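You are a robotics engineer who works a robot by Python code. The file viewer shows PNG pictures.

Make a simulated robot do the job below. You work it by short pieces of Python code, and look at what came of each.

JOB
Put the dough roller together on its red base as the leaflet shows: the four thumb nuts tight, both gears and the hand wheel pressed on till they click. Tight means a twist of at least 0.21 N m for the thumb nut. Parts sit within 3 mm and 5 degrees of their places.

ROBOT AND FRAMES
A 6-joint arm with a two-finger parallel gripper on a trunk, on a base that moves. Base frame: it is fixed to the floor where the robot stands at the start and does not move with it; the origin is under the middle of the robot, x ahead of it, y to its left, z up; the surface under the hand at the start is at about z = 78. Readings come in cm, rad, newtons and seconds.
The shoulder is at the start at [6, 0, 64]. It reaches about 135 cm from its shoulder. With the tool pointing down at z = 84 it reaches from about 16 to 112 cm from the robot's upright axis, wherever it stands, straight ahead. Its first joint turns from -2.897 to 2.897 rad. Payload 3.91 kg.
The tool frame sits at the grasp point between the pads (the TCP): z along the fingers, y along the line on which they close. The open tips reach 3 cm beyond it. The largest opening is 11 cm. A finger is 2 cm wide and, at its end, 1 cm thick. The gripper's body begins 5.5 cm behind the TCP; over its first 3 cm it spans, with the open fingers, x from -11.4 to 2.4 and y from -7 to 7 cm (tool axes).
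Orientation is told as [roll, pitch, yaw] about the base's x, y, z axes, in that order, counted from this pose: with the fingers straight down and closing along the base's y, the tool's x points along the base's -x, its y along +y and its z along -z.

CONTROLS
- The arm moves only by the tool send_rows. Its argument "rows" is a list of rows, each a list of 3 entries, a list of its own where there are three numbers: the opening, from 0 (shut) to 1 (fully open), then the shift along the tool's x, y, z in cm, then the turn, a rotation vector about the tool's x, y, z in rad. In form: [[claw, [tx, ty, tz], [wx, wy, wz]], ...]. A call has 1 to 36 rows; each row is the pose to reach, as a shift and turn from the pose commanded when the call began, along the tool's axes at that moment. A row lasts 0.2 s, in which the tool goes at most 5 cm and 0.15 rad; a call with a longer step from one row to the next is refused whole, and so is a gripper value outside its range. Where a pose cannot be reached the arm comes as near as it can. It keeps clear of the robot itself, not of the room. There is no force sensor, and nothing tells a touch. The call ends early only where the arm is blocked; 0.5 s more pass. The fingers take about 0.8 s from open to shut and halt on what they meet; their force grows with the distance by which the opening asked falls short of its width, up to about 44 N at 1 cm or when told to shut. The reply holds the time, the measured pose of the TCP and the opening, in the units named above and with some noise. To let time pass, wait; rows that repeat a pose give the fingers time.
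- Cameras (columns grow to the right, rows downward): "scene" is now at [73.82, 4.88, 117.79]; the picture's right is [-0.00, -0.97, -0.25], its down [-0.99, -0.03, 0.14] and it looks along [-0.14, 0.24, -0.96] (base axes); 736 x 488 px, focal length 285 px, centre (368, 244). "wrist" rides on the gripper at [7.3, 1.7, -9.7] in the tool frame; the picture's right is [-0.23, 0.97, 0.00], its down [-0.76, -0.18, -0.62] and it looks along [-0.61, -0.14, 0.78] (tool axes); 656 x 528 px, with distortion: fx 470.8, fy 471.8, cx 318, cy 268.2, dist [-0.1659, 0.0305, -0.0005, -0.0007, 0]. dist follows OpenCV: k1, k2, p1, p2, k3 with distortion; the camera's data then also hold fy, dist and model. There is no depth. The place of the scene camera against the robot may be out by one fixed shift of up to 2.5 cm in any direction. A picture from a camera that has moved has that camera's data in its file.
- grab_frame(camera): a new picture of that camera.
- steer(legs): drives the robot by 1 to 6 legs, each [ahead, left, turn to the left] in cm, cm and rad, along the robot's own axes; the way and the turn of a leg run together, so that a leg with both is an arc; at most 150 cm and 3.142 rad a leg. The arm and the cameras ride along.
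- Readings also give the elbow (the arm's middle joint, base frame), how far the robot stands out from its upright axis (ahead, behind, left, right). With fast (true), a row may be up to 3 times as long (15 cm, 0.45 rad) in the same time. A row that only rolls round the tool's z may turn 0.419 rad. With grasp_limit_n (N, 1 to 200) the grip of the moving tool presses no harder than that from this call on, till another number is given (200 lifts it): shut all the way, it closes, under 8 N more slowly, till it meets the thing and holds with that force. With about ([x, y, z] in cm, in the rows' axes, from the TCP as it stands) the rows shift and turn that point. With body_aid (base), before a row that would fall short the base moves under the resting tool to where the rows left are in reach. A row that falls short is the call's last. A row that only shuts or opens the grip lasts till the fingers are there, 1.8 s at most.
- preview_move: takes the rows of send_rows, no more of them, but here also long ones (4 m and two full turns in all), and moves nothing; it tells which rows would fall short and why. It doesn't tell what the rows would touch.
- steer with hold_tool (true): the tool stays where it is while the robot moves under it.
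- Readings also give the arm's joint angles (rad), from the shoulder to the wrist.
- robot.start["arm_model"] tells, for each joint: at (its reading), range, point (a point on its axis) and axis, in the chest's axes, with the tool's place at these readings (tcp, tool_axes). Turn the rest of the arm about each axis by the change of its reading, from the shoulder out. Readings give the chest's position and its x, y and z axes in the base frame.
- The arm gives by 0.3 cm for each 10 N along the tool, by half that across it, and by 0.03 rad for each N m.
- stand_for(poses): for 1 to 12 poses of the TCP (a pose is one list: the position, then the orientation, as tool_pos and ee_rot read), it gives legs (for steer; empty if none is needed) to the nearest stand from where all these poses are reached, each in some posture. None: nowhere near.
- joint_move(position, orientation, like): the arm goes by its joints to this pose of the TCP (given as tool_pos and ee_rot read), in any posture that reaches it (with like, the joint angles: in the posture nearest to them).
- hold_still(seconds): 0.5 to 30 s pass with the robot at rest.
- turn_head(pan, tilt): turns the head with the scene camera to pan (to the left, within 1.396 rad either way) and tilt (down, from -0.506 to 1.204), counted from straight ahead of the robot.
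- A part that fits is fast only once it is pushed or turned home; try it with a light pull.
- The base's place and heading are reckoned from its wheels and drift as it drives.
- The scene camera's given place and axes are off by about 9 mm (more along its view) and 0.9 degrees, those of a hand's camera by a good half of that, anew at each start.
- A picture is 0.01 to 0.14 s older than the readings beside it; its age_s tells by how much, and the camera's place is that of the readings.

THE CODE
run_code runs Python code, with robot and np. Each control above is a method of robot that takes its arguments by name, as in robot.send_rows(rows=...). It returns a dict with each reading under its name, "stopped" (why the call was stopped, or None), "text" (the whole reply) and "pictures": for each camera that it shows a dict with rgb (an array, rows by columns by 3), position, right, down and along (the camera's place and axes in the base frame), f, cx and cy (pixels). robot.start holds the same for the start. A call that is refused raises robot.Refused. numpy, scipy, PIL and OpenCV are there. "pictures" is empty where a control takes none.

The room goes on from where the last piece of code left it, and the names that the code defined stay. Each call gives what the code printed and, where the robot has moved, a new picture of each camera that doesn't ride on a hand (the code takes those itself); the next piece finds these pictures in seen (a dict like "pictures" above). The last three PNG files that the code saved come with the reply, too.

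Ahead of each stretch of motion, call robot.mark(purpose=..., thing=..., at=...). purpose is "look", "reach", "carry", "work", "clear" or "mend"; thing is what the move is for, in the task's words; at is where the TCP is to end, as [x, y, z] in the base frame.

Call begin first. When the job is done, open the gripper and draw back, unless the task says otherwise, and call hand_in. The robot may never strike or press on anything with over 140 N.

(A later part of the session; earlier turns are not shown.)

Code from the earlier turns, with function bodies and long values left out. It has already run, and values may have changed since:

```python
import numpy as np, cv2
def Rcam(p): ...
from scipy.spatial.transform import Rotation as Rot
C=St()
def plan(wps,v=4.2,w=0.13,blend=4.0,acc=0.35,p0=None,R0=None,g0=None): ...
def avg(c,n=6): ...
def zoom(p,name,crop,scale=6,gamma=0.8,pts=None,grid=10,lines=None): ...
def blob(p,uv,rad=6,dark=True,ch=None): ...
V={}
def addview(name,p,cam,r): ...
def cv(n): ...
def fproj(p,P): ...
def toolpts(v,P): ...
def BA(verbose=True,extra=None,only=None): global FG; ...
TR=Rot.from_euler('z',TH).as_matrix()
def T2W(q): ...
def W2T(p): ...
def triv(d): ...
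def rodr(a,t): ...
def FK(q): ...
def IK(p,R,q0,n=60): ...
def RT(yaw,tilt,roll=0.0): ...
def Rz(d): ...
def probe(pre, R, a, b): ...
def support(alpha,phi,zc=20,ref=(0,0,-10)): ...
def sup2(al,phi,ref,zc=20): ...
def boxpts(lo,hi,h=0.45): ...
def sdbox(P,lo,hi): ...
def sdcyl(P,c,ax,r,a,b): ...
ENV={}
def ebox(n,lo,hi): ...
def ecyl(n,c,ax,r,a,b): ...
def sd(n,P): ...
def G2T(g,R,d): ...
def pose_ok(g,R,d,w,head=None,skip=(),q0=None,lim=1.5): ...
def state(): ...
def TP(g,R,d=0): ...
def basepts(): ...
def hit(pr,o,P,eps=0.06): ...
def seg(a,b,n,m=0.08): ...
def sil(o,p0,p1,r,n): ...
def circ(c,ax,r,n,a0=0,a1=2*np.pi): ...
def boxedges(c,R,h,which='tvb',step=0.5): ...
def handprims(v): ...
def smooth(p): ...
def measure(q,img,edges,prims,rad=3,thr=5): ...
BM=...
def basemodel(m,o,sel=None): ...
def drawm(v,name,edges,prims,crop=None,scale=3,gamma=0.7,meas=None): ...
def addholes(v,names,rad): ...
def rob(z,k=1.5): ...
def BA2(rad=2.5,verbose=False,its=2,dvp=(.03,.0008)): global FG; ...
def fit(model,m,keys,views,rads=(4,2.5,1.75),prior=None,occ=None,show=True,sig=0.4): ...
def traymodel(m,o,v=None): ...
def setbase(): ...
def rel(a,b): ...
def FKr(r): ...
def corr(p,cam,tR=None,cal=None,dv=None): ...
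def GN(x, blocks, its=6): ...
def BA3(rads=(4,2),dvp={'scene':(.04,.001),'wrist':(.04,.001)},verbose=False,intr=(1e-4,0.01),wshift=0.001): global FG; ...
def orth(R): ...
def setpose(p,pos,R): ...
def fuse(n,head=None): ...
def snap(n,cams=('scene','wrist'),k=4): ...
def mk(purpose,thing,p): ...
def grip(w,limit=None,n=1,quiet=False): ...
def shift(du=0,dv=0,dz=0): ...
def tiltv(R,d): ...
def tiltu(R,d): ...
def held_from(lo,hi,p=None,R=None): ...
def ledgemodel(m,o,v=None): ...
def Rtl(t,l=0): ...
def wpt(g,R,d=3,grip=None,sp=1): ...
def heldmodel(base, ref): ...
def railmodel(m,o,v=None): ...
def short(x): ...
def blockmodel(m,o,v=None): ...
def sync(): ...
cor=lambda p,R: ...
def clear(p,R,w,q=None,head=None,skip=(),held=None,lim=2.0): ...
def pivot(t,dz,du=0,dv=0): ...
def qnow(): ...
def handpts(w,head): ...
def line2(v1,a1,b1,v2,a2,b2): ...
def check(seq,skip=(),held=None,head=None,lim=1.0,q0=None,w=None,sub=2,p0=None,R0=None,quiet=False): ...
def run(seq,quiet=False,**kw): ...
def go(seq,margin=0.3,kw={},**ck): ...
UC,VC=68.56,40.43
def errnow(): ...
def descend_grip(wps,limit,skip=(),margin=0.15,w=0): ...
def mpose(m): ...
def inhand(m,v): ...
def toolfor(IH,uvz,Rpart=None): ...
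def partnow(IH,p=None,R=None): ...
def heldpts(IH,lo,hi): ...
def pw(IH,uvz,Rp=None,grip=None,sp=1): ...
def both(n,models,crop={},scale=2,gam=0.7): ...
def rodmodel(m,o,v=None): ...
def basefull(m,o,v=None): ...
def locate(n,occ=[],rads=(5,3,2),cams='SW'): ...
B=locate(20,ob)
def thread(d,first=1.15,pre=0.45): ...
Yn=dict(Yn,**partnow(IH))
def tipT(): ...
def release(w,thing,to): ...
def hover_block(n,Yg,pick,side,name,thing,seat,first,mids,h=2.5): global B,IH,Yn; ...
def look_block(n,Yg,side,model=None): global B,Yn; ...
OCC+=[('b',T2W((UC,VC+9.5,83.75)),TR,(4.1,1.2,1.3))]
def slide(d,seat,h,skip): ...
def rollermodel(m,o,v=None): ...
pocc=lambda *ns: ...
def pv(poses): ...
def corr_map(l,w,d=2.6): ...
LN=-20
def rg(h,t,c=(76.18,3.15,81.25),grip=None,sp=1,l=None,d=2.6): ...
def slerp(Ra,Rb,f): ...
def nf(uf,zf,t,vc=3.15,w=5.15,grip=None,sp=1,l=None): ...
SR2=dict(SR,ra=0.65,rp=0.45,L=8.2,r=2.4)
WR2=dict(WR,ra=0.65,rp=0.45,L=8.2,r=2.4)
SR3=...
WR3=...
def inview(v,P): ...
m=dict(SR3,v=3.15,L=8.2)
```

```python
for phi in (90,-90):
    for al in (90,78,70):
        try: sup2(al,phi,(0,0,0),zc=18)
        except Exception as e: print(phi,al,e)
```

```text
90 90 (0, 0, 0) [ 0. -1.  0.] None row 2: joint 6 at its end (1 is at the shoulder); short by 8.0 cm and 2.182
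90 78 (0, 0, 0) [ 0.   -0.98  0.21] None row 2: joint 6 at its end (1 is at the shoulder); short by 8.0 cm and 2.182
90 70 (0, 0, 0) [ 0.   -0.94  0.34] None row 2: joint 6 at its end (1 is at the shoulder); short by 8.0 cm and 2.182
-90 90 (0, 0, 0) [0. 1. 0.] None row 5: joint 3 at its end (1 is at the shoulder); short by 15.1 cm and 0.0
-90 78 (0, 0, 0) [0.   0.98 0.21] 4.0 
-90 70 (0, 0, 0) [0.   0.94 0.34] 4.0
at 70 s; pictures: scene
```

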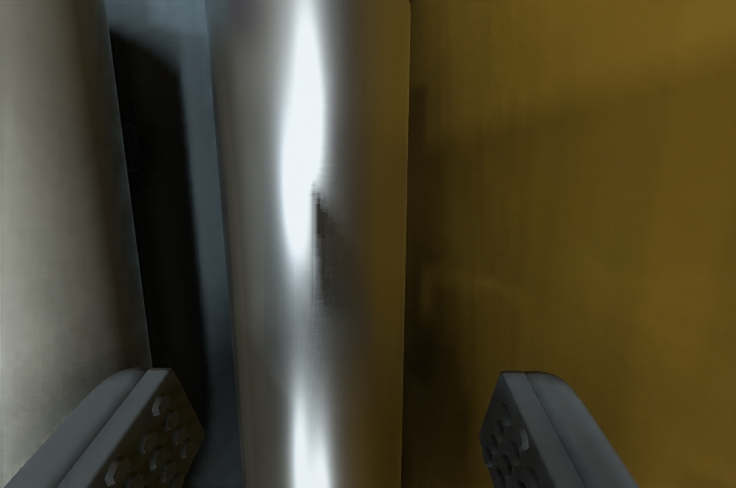

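```python
ecyl('white',(69.59,81.25),1,2.4,3.15-8.15,3.15+8.15)
def comp(w_,d): return (w_[0]+T2W(d),)+tuple(w_[1:])
cor=(0.06,0.08,0.04)
pts=[(72.9,82,19.5,.35),(73.03,81.2,16,.25),(73.18,80.7,14,.2),(73.27,80.22,12.3,.15)]
s0=plan([nf(a,b,c,vc=3.1,sp=d) for a,b,c,d in pts],blend=1.0)
check(s0,w=5.1,lim=1.0)
s=plan([comp(nf(a,b,c,vc=3.1,sp=d),cor) for a,b,c,d in pts],blend=1.0)
run(s)
snap(27)
both(27,[(rollermodel,SR3),(rollermodel,WR3)])
```

```text
8 rows; q end [-0.1   0.17  0.    1.85  0.44  0.98 -1.89] margins [2.76 1.54 0.65 2.34 1.02 1.  ] min|q5| 0.82 max dq 0.03 
  near: ['finger-white 0.03@7', 'finger-steel 0.13@5', 'rail-wall 0.29@7', 'forearm-ledge 0.58@5', 'finger-wall 0.87@7', 'finger-mat 0.94@7']
t 72.4 TCP [75.71  2.27 83.57] open 5.1 err [-0.02 -0.02 -0.1 ] [0.004, -0.002, -0.003] q [-0.108, 0.159, 0.0, 1.854, 0.445, 0.976, -1.887] [0.0, -0.4, -0.005]
snap 27 TCP(table) [75.75  2.28 83.56] meas-cmd(table) [ 0.02 -0.01 -0.11] [0.0048, -0.0038, -0.0028]
at 72 s; pictures: scene, a.png, b.png
```

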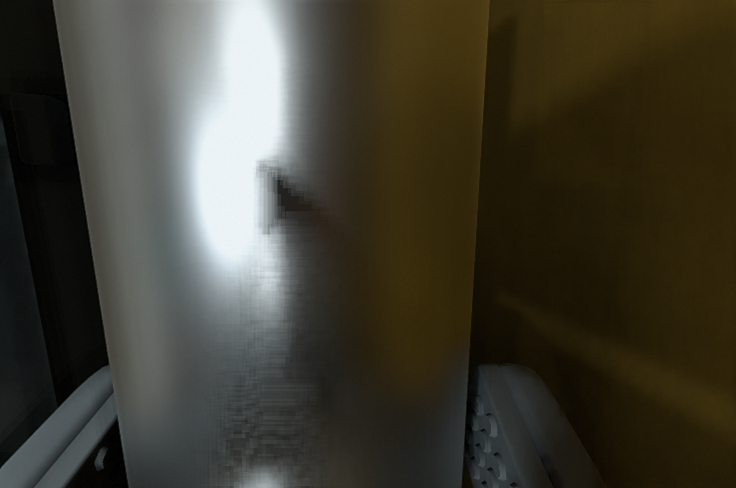

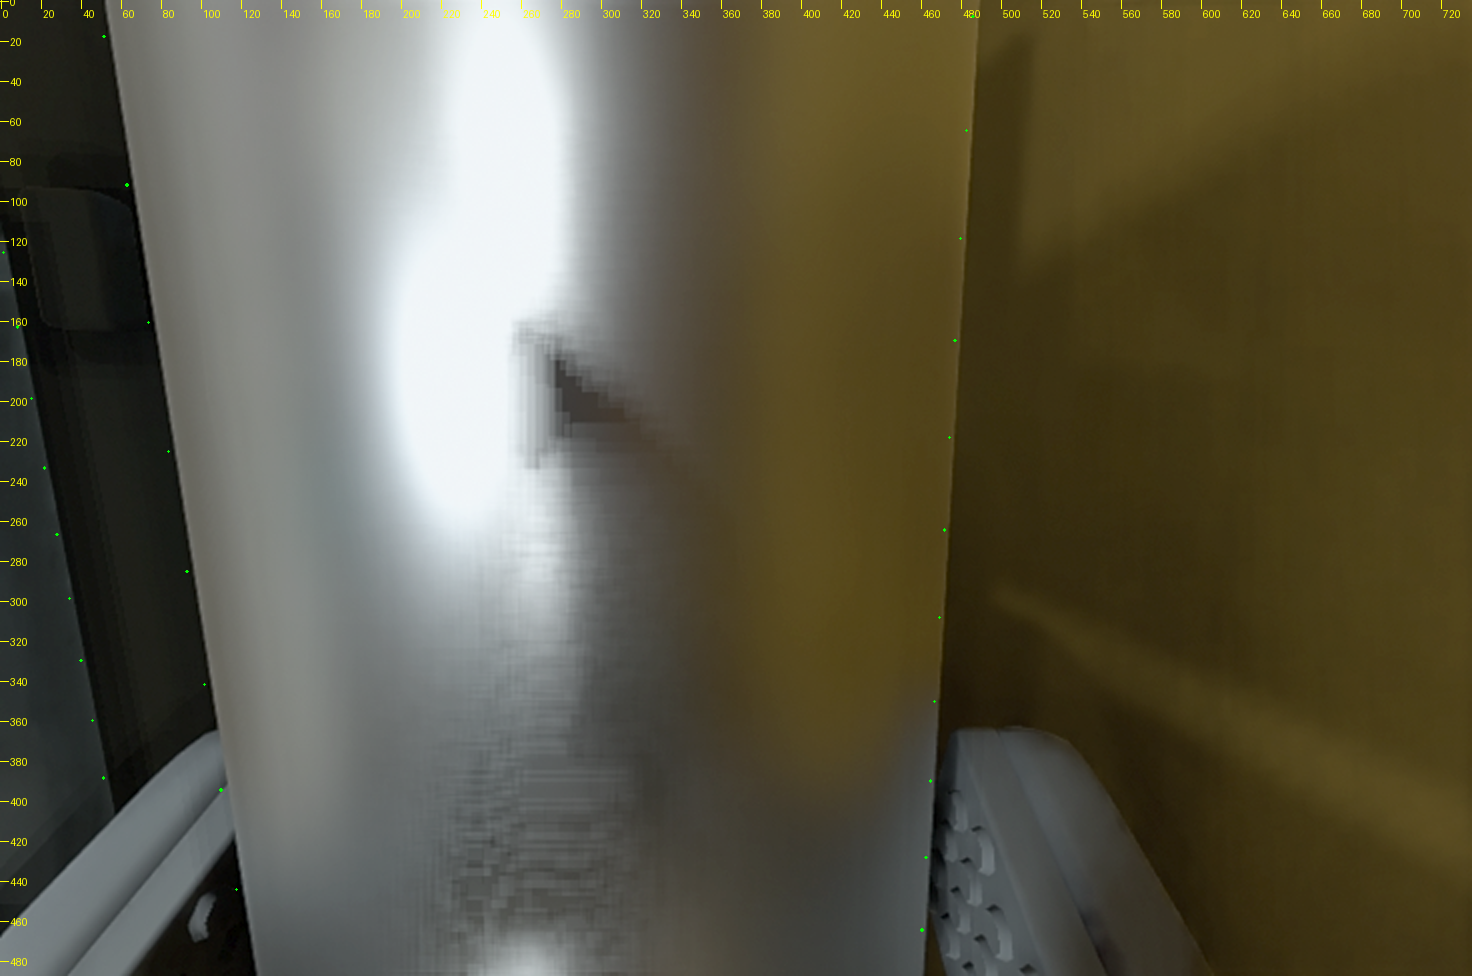

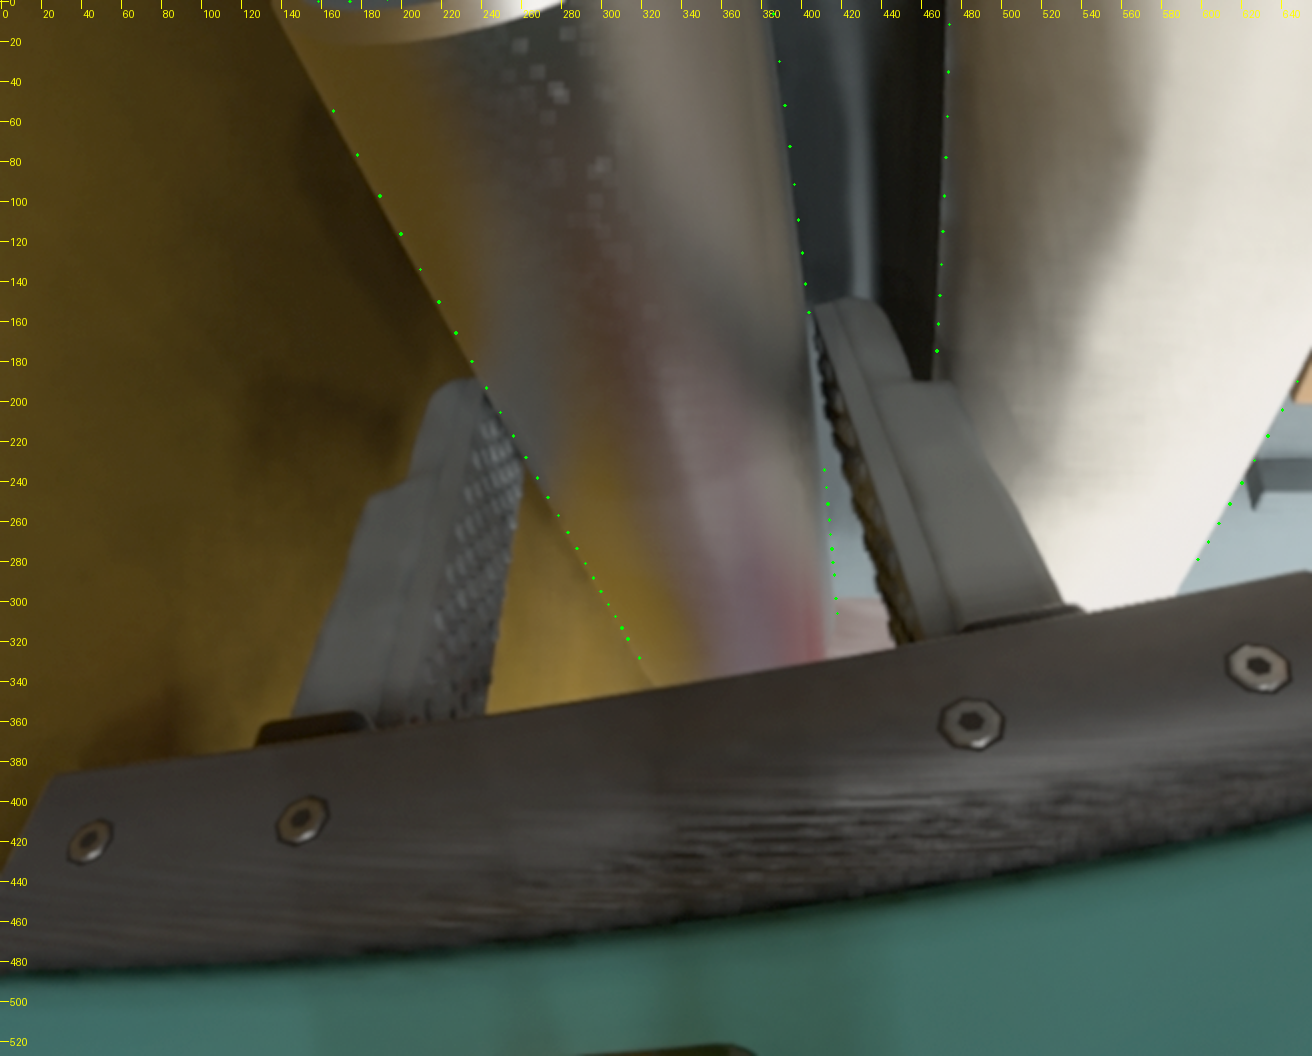

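```python
grip(0,200)
snap(28)
def rollermodel(m,o,v=None):
    R=TR@Rot.from_euler('ZX',[m['yaw'],m['rol']],degrees=True).as_matrix();c=T2W((m['u'],m['v'],m['z']));f=lambda y:c+R[:,1]*y;ax=R[:,1];L=m['L']
    E_=sil(o,f(-L+.3),f(L-.3),m['r'],30)+sil(o,f(L+.2),f(L+m['sl']-.1),m['ra'],8)+sil(o,f(-L-m['sr']+.1),f(-L-.2),m['ra'],8)+sil(o,f(-L-m['sr']-m['sp']+.3),f(-L-m['sr']-.1),m['rp'],4)
    E_+=[circ(f(L),ax,m['r'],48),circ(f(-L),ax,m['r'],48),circ(f(L+m['sl']),ax,m['ra'],14),circ(f(-L-m['sr']-m['sp']),ax,m['rp']*0.75,10)]
    return E_,[('c',f(-L),f(L),m['r']),('c',f(-L-m['sr']),f(L+m['sl']),m['ra']),('c',f(-L-m['sr']-m['sp']),f(0),m['rp'])]
SG=dict(SR3,v=3.08,L=8.0,sl=2.35,sr=2.85,r=2.4)
SG=fit(rollermodel,SG,['u','v','z','yaw','rol'],['S28','W28'],rads=(6,3,2),prior={'z':(81.25,.05),'rol':(0,.1)})
both(28,[(rollermodel,SG)],crop={'W':(100,0,500,360)},scale={'S':1,'W':3})
mk('carry','steel roller',rg(0,30,(UC,VC,84.97))[0])
run([(shift(0,0,z),C.R,0) for z in (0.15,0.4,0.5)])
```

```text
t 73.4 TCP [75.7   2.27 83.56] open 4.72 err [-0.03 -0.02 -0.11] [0.004, 0.0, -0.004] q [-0.108, 0.159, 0.0, 1.852, 0.443, 0.979, -1.885] [0.0, -0.4, -0.005]
snap 28 TCP(table) [75.75  2.28 83.56] meas-cmd(table) [ 0.01 -0.01 -0.11] [0.0032, -0.0006, -0.0032]
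{'u': (76.256, 0.002), 'v': (3.108, 0.012), 'z': (81.222, 0.004), 'yaw': (0.091, 0.038), 'rol': (-0.022, 0.06)} [('S28', 21, 0.13), ('W28', 42, 0.19)]
t 74.6 TCP [75.71  2.29 83.59] open 4.72 err [-0.03 -0.   -0.58] [0.002, 0.003, -0.002] q [-0.11, 0.159, 0.0, 1.848, 0.438, 0.984, -1.88] [0.0, -0.4, -0.005]
at 75 s; pictures: scene, a.png, b.png
```

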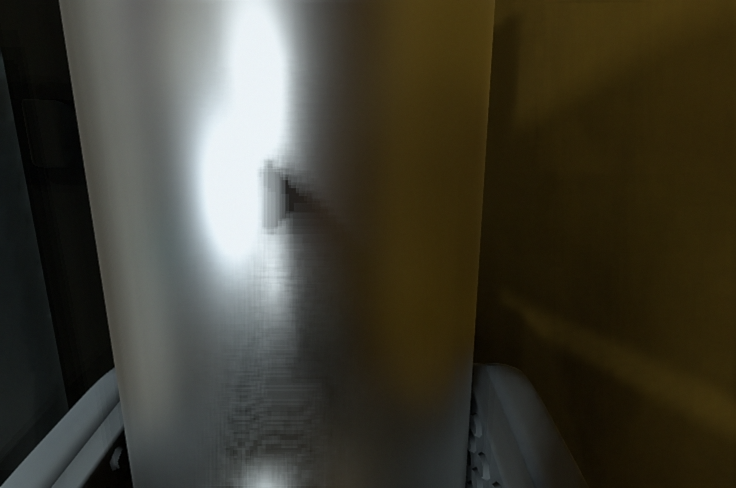

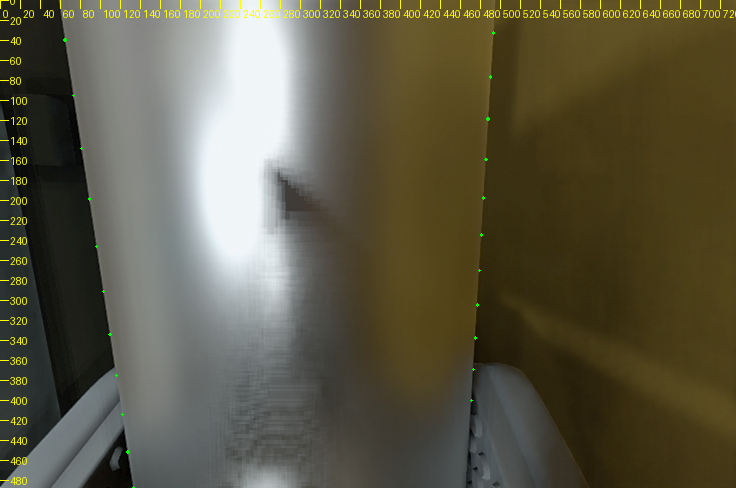

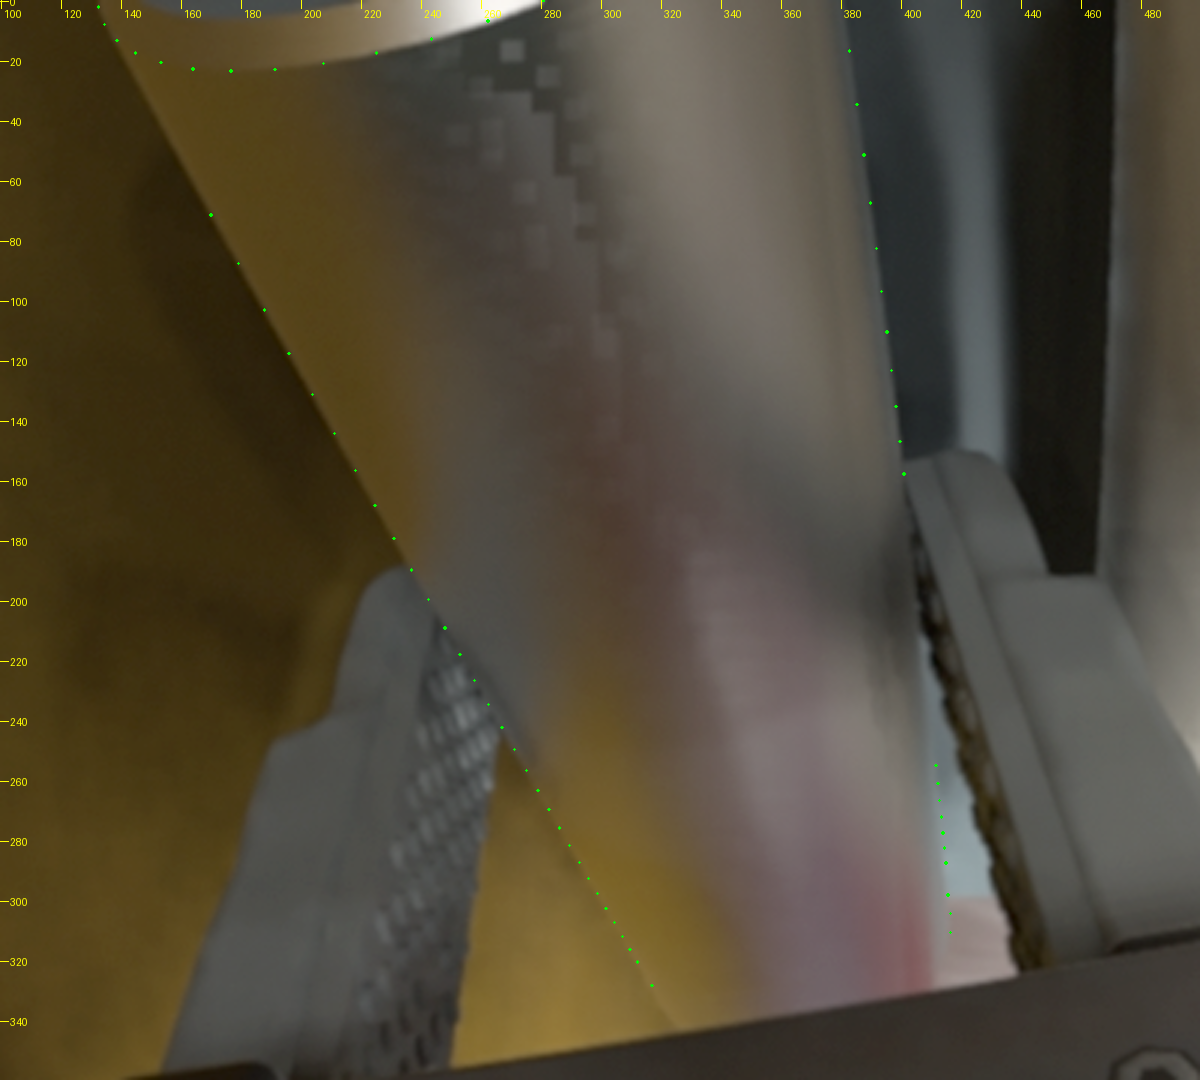

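```python
def rpose(m):
    return T2W((m['u'],m['v'],m['z'])),TR@Rot.from_euler('ZX',[m['yaw'],m['rol']],degrees=True).as_matrix()
def r_inhand(m,v):
    c,R=rpose(m);return V[v]['tR'].T@(c-V[v]['tp']),V[v]['tR'].T@R[:,1]
def r_now(IR,p=None,R=None):
    p=C.mp if p is None else p;R=C.mR if R is None else R
    c=W2T(p+R@IR[0]);a=TR.T@R@IR[1]
    return dict(u=c[0],v=c[1],z=c[2],yaw=np.degrees(np.arctan2(-a[0],a[1])),rol=np.degrees(np.arcsin(a[2])))
def r_pts(IR):
    a=IR[1];e=np.cross(a,[0,1,0]);e/=np.linalg.norm(e);f=np.cross(a,e);P=[]
    for y0,y1,r in((-8.2,8.2,2.4),(-11,10.4,.65),(-12.3,-11,.45)):
        for y in np.linspace(y0,y1,int((y1-y0)/.5)+2):
            for t in np.linspace(0,2*np.pi,24 if r>1 else 8,endpoint=False): P.append(IR[0]+a*y+r*(np.cos(t)*e+np.sin(t)*f))
    return np.array(P)
IR=r_inhand(SG,'W28');print(IR)
ENV.pop('steel');ENV.pop('steelax')
pts=[(73.28,80.7,13.3,.15),(73.15,81.2,15.5,.2),(73.0,82,19,.3),(72.9,83.6,25.5,.3)]
s0=plan([nf(a,b,c,vc=3.1,sp=d) for a,b,c,d in pts],blend=1.0)
check(s0,w=4.75,lim=1.0,held=r_pts(IR))
s=plan([comp(nf(a,b,c,vc=3.1,sp=d),(0.06,0.08,0.62)) for a,b,c,d in pts],blend=1.0)
run(s)
snap(29)
Sn=dict(SG,**r_now(IR));print(Sn)
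Sn=fit(rollermodel,Sn,['u','v','z','yaw','rol'],['S29','W29'],rads=(8,4,2))
print(r_inhand(Sn,'W29'))
both(29,[(rollermodel,Sn),(rollermodel,WR3)],scale={'S':1,'W':2})
```

```text
(array([0.05, 0.  , 2.53]), array([-0.94,  0.01,  0.34]))
8 rows; q end [-0.1   0.07  0.    1.92  0.53  0.81 -2.02] margins [2.76 1.53 0.64 2.33 1.02 0.98] min|q5| 0.81 max dq 0.03 
  near: ['forearm-ledge 0.26@0', 'rail-wall 0.33@0', 'finger-white 0.40@0', 'held-mat 0.62@0']
t 76.7 TCP [74.56  2.23 87.88] open 4.72 err [ 0.04 -0.06 -0.21] [-0.0, -0.002, -0.0] q [-0.103, 0.056, 0.0, 1.92, 0.531, 0.81, -2.014] [0.0, -0.4, -0.005]
snap 29 TCP(table) [74.57  2.22 87.92] meas-cmd(table) [ 0.04 -0.07 -0.17] [-0.0002, -0.0024, -0.0009]
{'u': np.float64(75.59793505947019), 'v': np.float64(3.036240068467523), 'z': np.float64(85.76394494671518), 'yaw': np.float64(0.16834466742593804), 'rol': np.float64(-0.274539439410386), 'L': 8.0, 'r': 2.4, 'sl': 2.35, 'ra': 0.65, 'sr': 2.85, 'sp': np.float64(1.4407510894599929), 'rp': 0.45}
{'u': (75.594, 0.003), 'v': (3.023, 0.018), 'z': (85.764, 0.006), 'yaw': (0.197, 0.049), 'rol': (-0.355, 0.106)} [('S29', 20, 0.17), ('W29', 44, 0.18)]
(array([0.06, 0.01, 2.52]), array([-0.94,  0.01,  0.35]))
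at 77 s; pictures: scene, a.png, b.png
```

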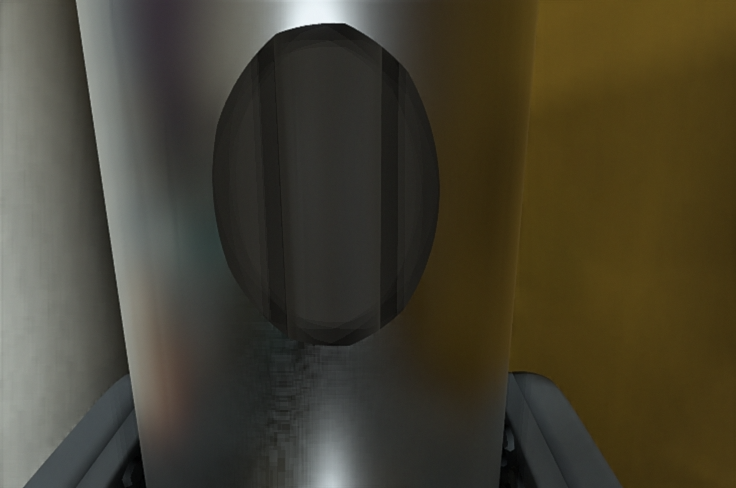

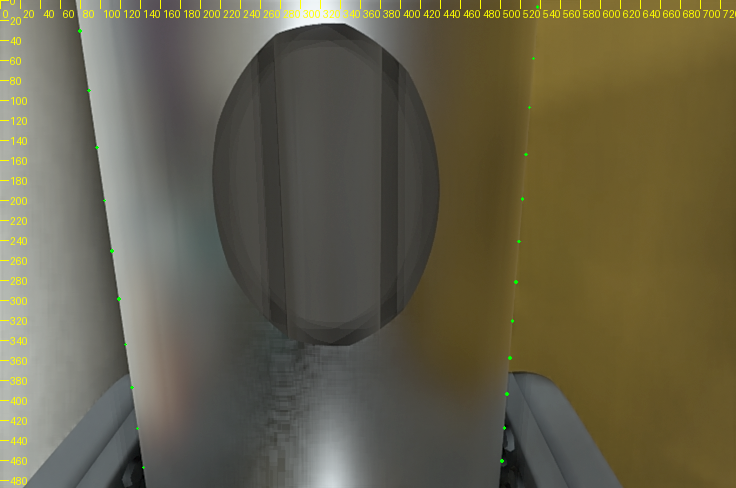

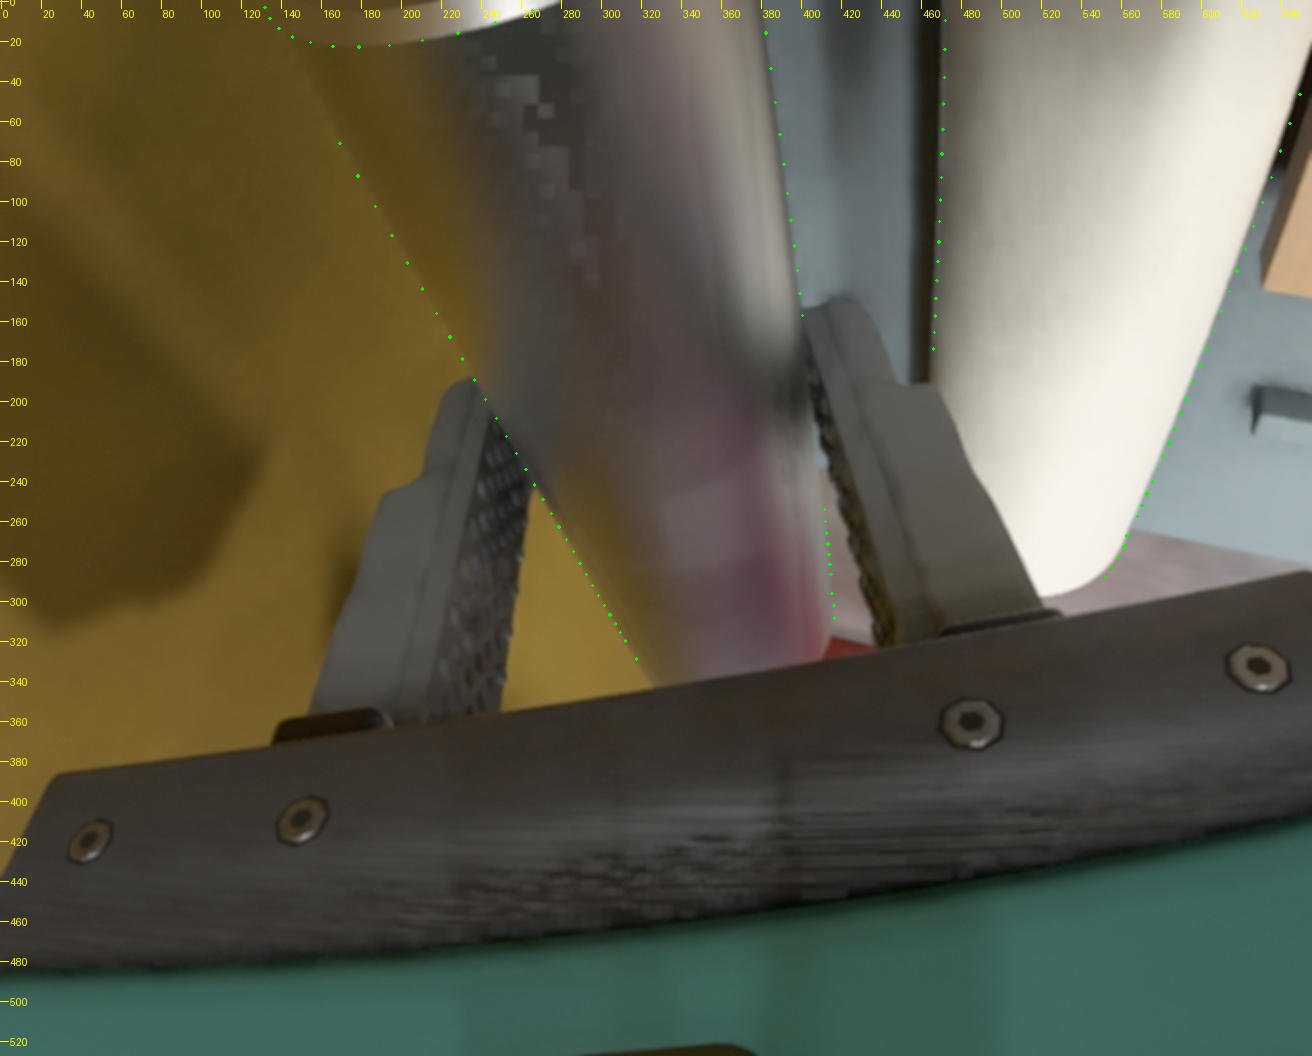

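```python
IR=r_inhand(Sn,'W29');HR=r_pts(IR)
def rw(c,t,sp=1,grip=None,yaw=0.05):
    R=Rtl(t,LN);a=R@IR[1];b=TR@Rz(yaw)@np.array([0,1.,0]);R=Rot.from_rotvec(np.cross(a,b)).as_matrix()@R
    return (T2W(c)-R@IR[0],R,grip,sp)
wps=[rw((73.2,5,90),32,.5),rw((68.8,14,97.8),33,.7),rw((UC,VC-3,97.8),33,.7),rw((UC,VC,96.5),33,.5),rw((UC,VC,88.3),33,.45)]
s=plan(wps,blend=4,acc=0.2)
m=check(s,w=4.75,held=HR,lim=1.6)
print(check(plan([rw((UC,VC,84.9),33)],p0=s[-1][0],R0=s[-1][1]),w=4.75,held=HR,p0=s[-1][0],R0=s[-1][1],q0=C.qe))
```

```text
23 rows; q end [-0.74  0.07  0.    1.89  0.01  0.52 -1.1 ] margins [2.12 1.35 0.61 2.31 1.2  0.98] min|q5| 0.52 max dq 0.07 
  near: ['forearm-ledge 0.78@0', 'held-rodNR 0.89@18', 'held-rodFR 0.91@18', 'held-brL 0.93@22', 'held-brR 0.93@22', 'held-rodNL 0.94@18', 'held-rodFL 0.94@18', 'finger-rodNR 0.97@13', 'rail-ledge 1.45@7']
3 rows; q end [-0.74  0.08  0.    1.93  0.02  0.46 -1.1 ] margins [2.12 1.53 0.63 2.85 1.5  1.9 ] min|q5| 0.46 max dq 0.03 
  near: ['held-brL -0.74@2', 'held-brR -0.74@2', 'held-pedR 0.22@2', 'held-pedL 0.22@2', 'held-rodNR 0.94@0', 'held-rodFR 0.94@0', 'held-rodNL 0.94@0', 'held-rodFL 0.94@0']
-0.74
at 77 s; pictures: none, as the robot has not moved
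```

```python
wps=[rw((73.2,5,90),32,.5),rw((68.8,14,98.1),33,.7),rw((UC,VC-3,98.1),33,.7),rw((UC,VC,96.8),33,.5),rw((UC,VC,88.5),33,.45)]
s=plan(wps,blend=4,acc=0.2)
go(s,0.6,w=4.75,held=HR,lim=1.3)
snap(30)
Sn=dict(SG,**r_now(IR));print(Sn)
Sn=fit(rollermodel,Sn,['u','v','z','yaw','rol'],['S30','W30'],rads=(6,3,2),prior={'rol':(Sn['rol'],.15)})
print(r_inhand(Sn,'W30'))
BRm=dict(Yn,u=UC-0.03,v=VC-9.5,z=84.97,yaw=0,pit=0,rol=0)
both(30,[(rollermodel,Sn),(basefull,B),(blockmodel,BRm),(blockmodel,dict(BRm,v=VC+9.5))],scale=2)
```

```text
23 rows; q end [-0.74  0.06  0.    1.89  0.01  0.52 -1.1 ] margins [2.12 1.35 0.61 2.31 1.2  0.98] min|q5| 0.52 max dq 0.07 
  near: ['forearm-ledge 0.78@0', 'held-rodNR 0.94@18', 'held-rodNL 0.94@18', 'held-rodFR 0.94@19', 'held-rodFL 0.94@19', 'held-brL 1.12@22', 'held-brR 1.12@22', 'finger-rodNR 1.27@13', 'rail-ledge 1.28@8']
t 82.5 TCP [67.39 39.55 90.44] open 4.72 err [ 0.13 -0.07 -0.06] [0.007, -0.001, -0.002] q [-0.747, 0.058, 0.0, 1.895, 0.019, 0.515, -1.098] [0.0, -0.4, -0.005]
snap 30 TCP(table) [67.37 39.53 90.45] meas-cmd(table) [ 0.11 -0.08 -0.05] [0.0059, -0.0003, -0.0017]
{'u': np.float64(68.66846508424119), 'v': np.float64(40.35505807318278), 'z': np.float64(88.45697971876312), 'yaw': np.float64(-0.04772451740822781), 'rol': np.float64(0.33911502249927766), 'L': 8.0, 'r': 2.4, 'sl': 2.35, 'ra': 0.65, 'sr': 2.85, 'sp': np.float64(1.4407510894599929), 'rp': 0.45}
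{'u': (68.673, 0.004), 'v': (40.303, 0.015), 'z': (88.446, 0.004), 'yaw': (-0.056, 0.057), 'rol': (0.454, 0.067)} [('S30', 21, 0.26), ('W30', 49, 0.5)]
(array([0.11, 0.01, 2.51]), array([-0.94,  0.01,  0.34]))
at 83 s; pictures: scene, a.png, b.png
```

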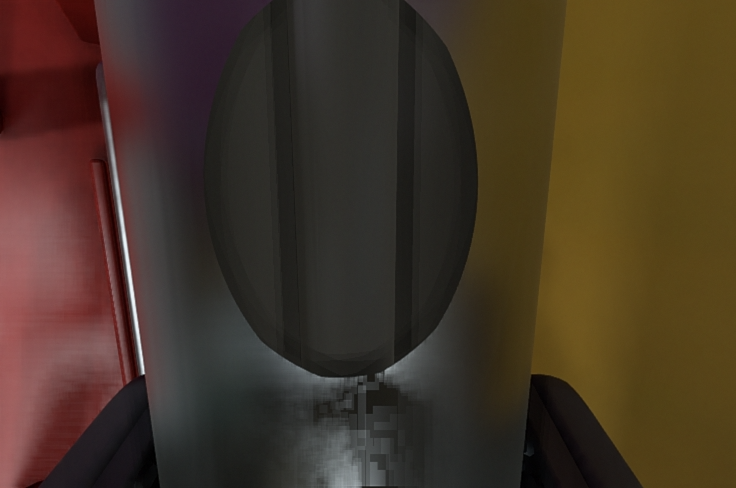

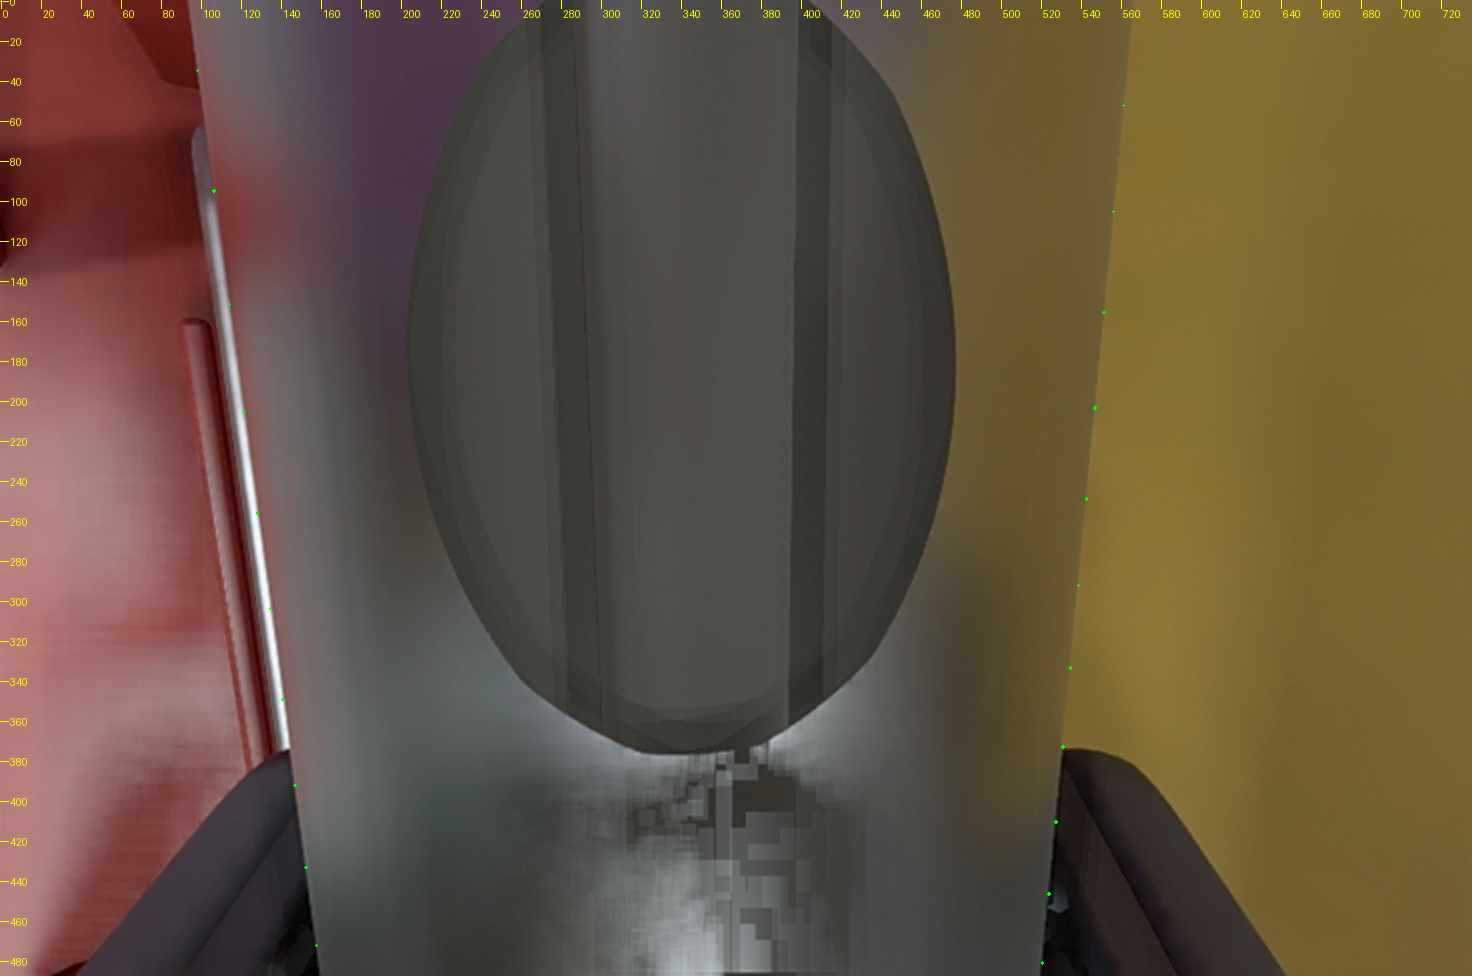

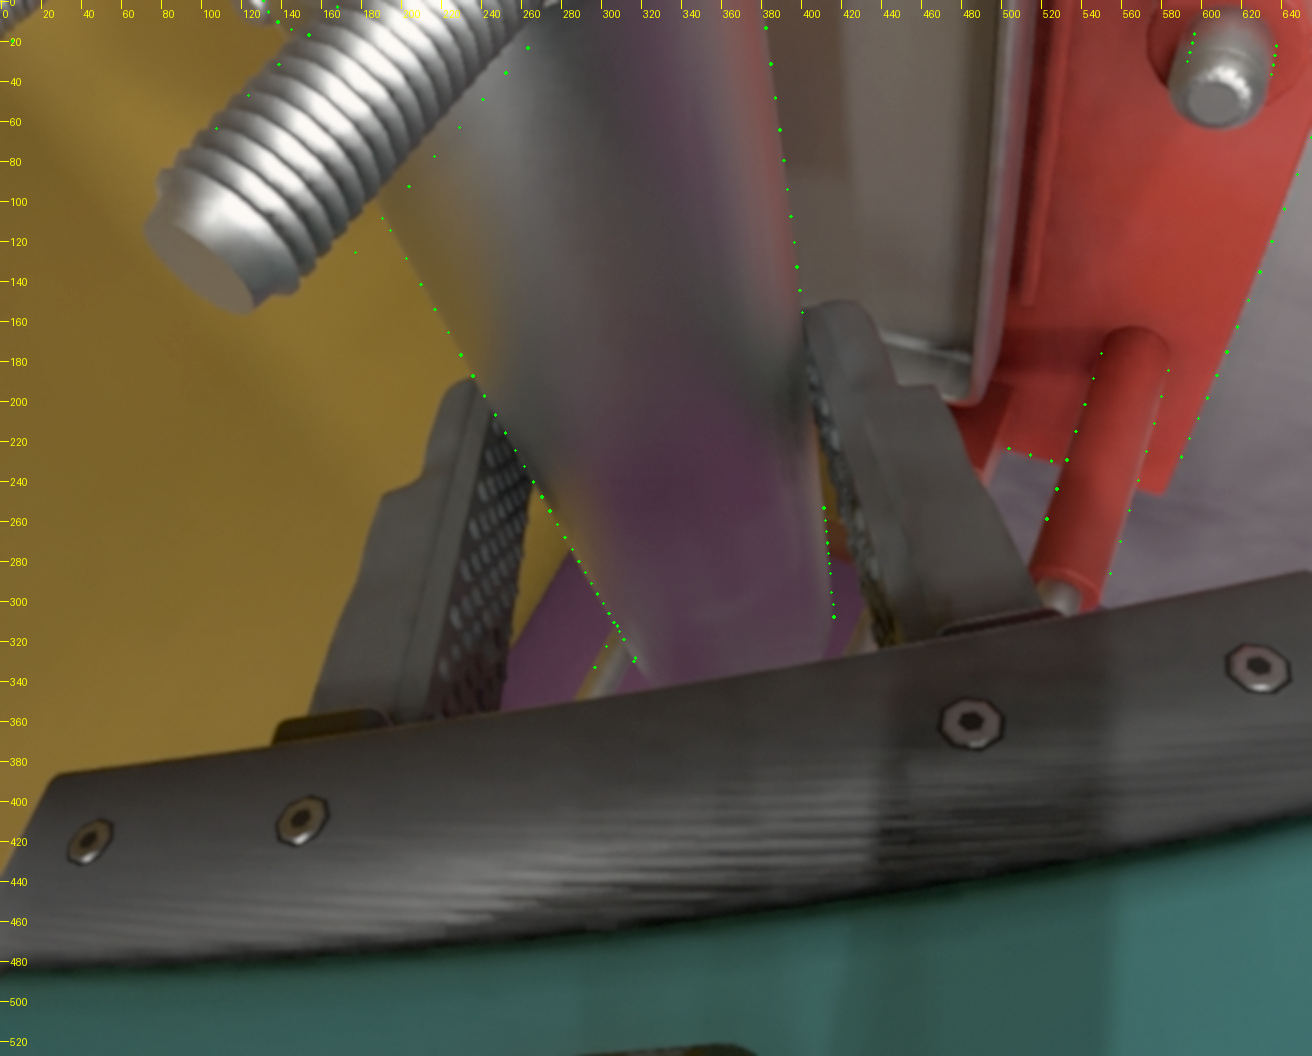

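```python
Sn=dict(SG,**r_now(IR))
ro=rollermodel(Sn,np.zeros(3))[1]
B30=fit(basefull,dict(BM,v=40.3),['u','v','yaw'],['W30'],occ=OCC+ro,rads=(12,8,4,2),prior={'yaw':(0.05,0.1)})
B30b=fit(basefull,dict(B30),['u','v','yaw'],['W30','S30'],occ=OCC+ro,rads=(8,4,2),prior={'yaw':(0.05,0.1)})
print(BM,B)
both(30,[(rollermodel,Sn),(basefull,B30)],scale={'S':1,'W':2})
```

```text
{'u': (68.566, 0.006), 'v': (40.372, 0.01), 'yaw': (-0.032, 0.045)} [('W30', 44, 0.32)]
{'u': (68.566, 0.006), 'v': (40.372, 0.01), 'yaw': (-0.032, 0.045)} [('W30', 44, 0.32), ('S30', 0, None)]
{'u': np.float64(68.57900322673544), 'v': np.float64(40.419507165208806), 'yaw': np.float64(0.008639144089511747), 'pa': 8.48, 'pb': 11.48, 'pz': np.float64(79.47635242946932), 'ra': 2.8, 'rb': 9.5, 'rr': np.float64(0.39825332930143537), 'rz': 94.24, 'qa': 6.6, 'qb': 6.0, 'qr': np.float64(0.7787459196659007), 'qz': 86.05, 'da': np.float64(3.998579125719934), 'db': np.float64(1.0750882706238893), 'dz': np.float64(82.42650837903126), 'tz': 78.25, 'wall': 80.7, 'lwall': 61.8, 'front': 48.2} {'u': np.float64(68.53069377525848), 'v': np.float64(40.469645226491004), 'yaw': np.float64(0.002956878743970095), 'pa': 8.48, 'pb': 11.48, 'pz': np.float64(79.47635242946932), 'ra': 2.8, 'rb': 9.5, 'rr': np.float64(0.39825332930143537), 'rz': 94.24, 'qa': 6.6, 'qb': 6.0, 'qr': np.float64(0.7787459196659007), 'qz': 86.05, 'da': np.float64(3.998579125719934), 'db': np.float64(1.0750882706238893), 'dz': np.float64(82.42650837903126), 'tz': 78.25, 'wall': 80.7, 'lwall': 61.8, 'front': 48.2}
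at 83 s; pictures: a.png, b.png
```

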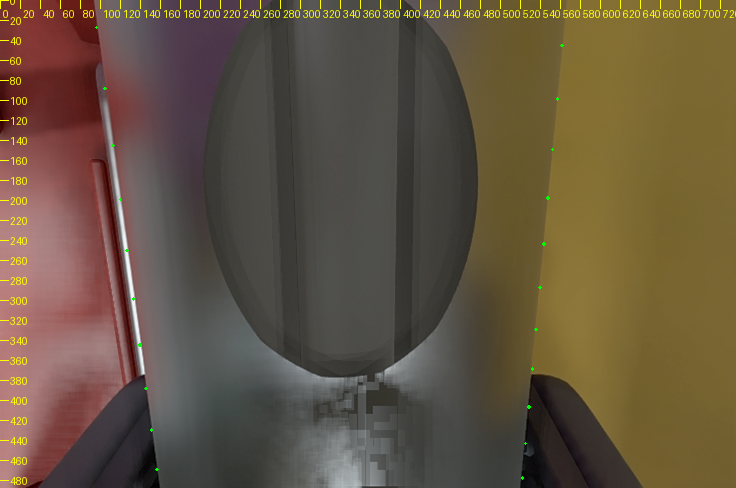

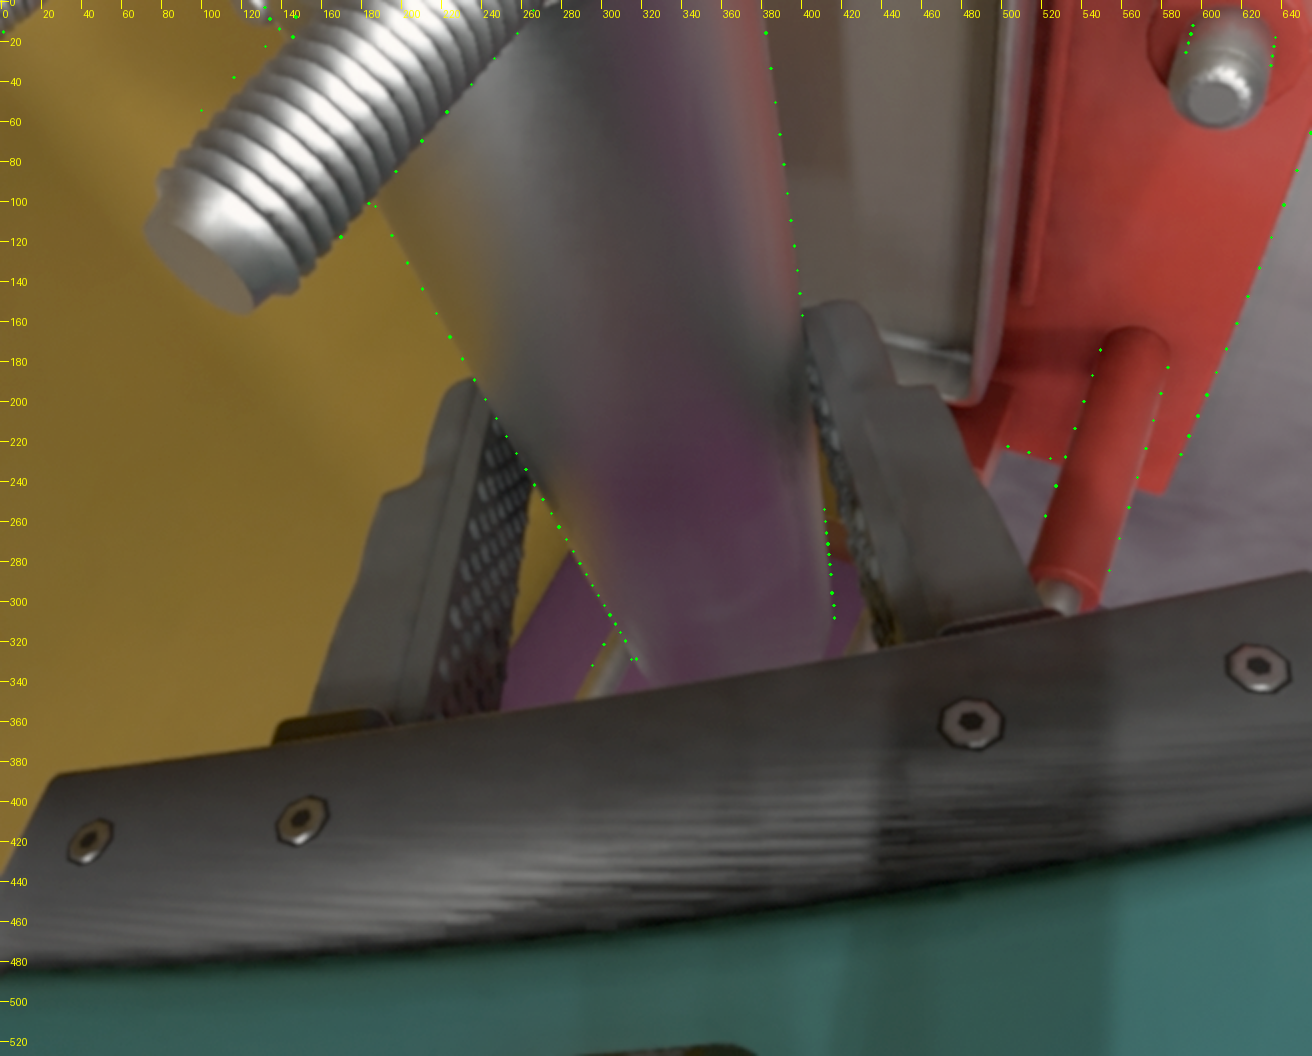

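```python
d=(B30['u']-Sn['u'],B30['v']+0.02-Sn['v']);print(d)
p0=C.p.copy();z0=Sn['z']
run([(p0+T2W((d[0],d[1],-z)),C.R,0) for z in (0.3,0.8,1.3,1.7)])
e=errnow()
if e[2]>0.15: raise RuntimeError('landed')
dz=84.83-(z0-1.7)
run(plan([(shift(0,0,dz+0.5),None,None,0.2),(shift(0,0,dz),None,None,0.08)],blend=0.2))
snap(31)
Sn=dict(SG,**r_now(IR));print(Sn)
Sn=fit(rollermodel,Sn,['u','v','z','yaw','rol'],['S31','W31'],rads=(4,2),prior={'rol':(Sn['rol'],.15)})
both(31,[(rollermodel,Sn),(basefull,B30)],scale={'S':1,'W':2})
```

```text
(np.float64(-0.10280457774463514), np.float64(0.03709025658520915))
t 83.9 TCP [67.15 39.55 88.65] open 4.72 err [-0.01 -0.11 -0.15] [0.007, -0.001, -0.002] q [-0.749, 0.066, 0.0, 1.918, 0.017, 0.485, -1.096] [0.0, -0.4, -0.005]
t 85.0 TCP [67.22 39.6  86.96] open 4.72 err [ 0.06 -0.06  0.08] [-0.0, -0.0, -0.001] q [-0.75, 0.077, 0.0, 1.939, 0.005, 0.454, -1.087] [0.0, -0.4, -0.005]
snap 31 TCP(table) [67.24 39.59 86.99] meas-cmd(table) [ 0.08 -0.06  0.11] [-0.0013, -0.0016, -0.002]
{'u': np.float64(68.5467722209391), 'v': np.float64(40.404949901497865), 'z': np.float64(84.9883152895597), 'yaw': np.float64(-0.06319814320972528), 'rol': np.float64(-0.07480007540070792), 'L': 8.0, 'r': 2.4, 'sl': 2.35, 'ra': 0.65, 'sr': 2.85, 'sp': np.float64(1.4407510894599929), 'rp': 0.45}
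{'u': (68.553, 0.003), 'v': (40.418, 0.018), 'z': (84.982, 0.004), 'yaw': (-0.093, 0.054), 'rol': (-0.017, 0.06)} [('S31', 20, 0.18), ('W31', 49, 0.3)]
at 85 s; pictures: scene, a.png, b.png
```

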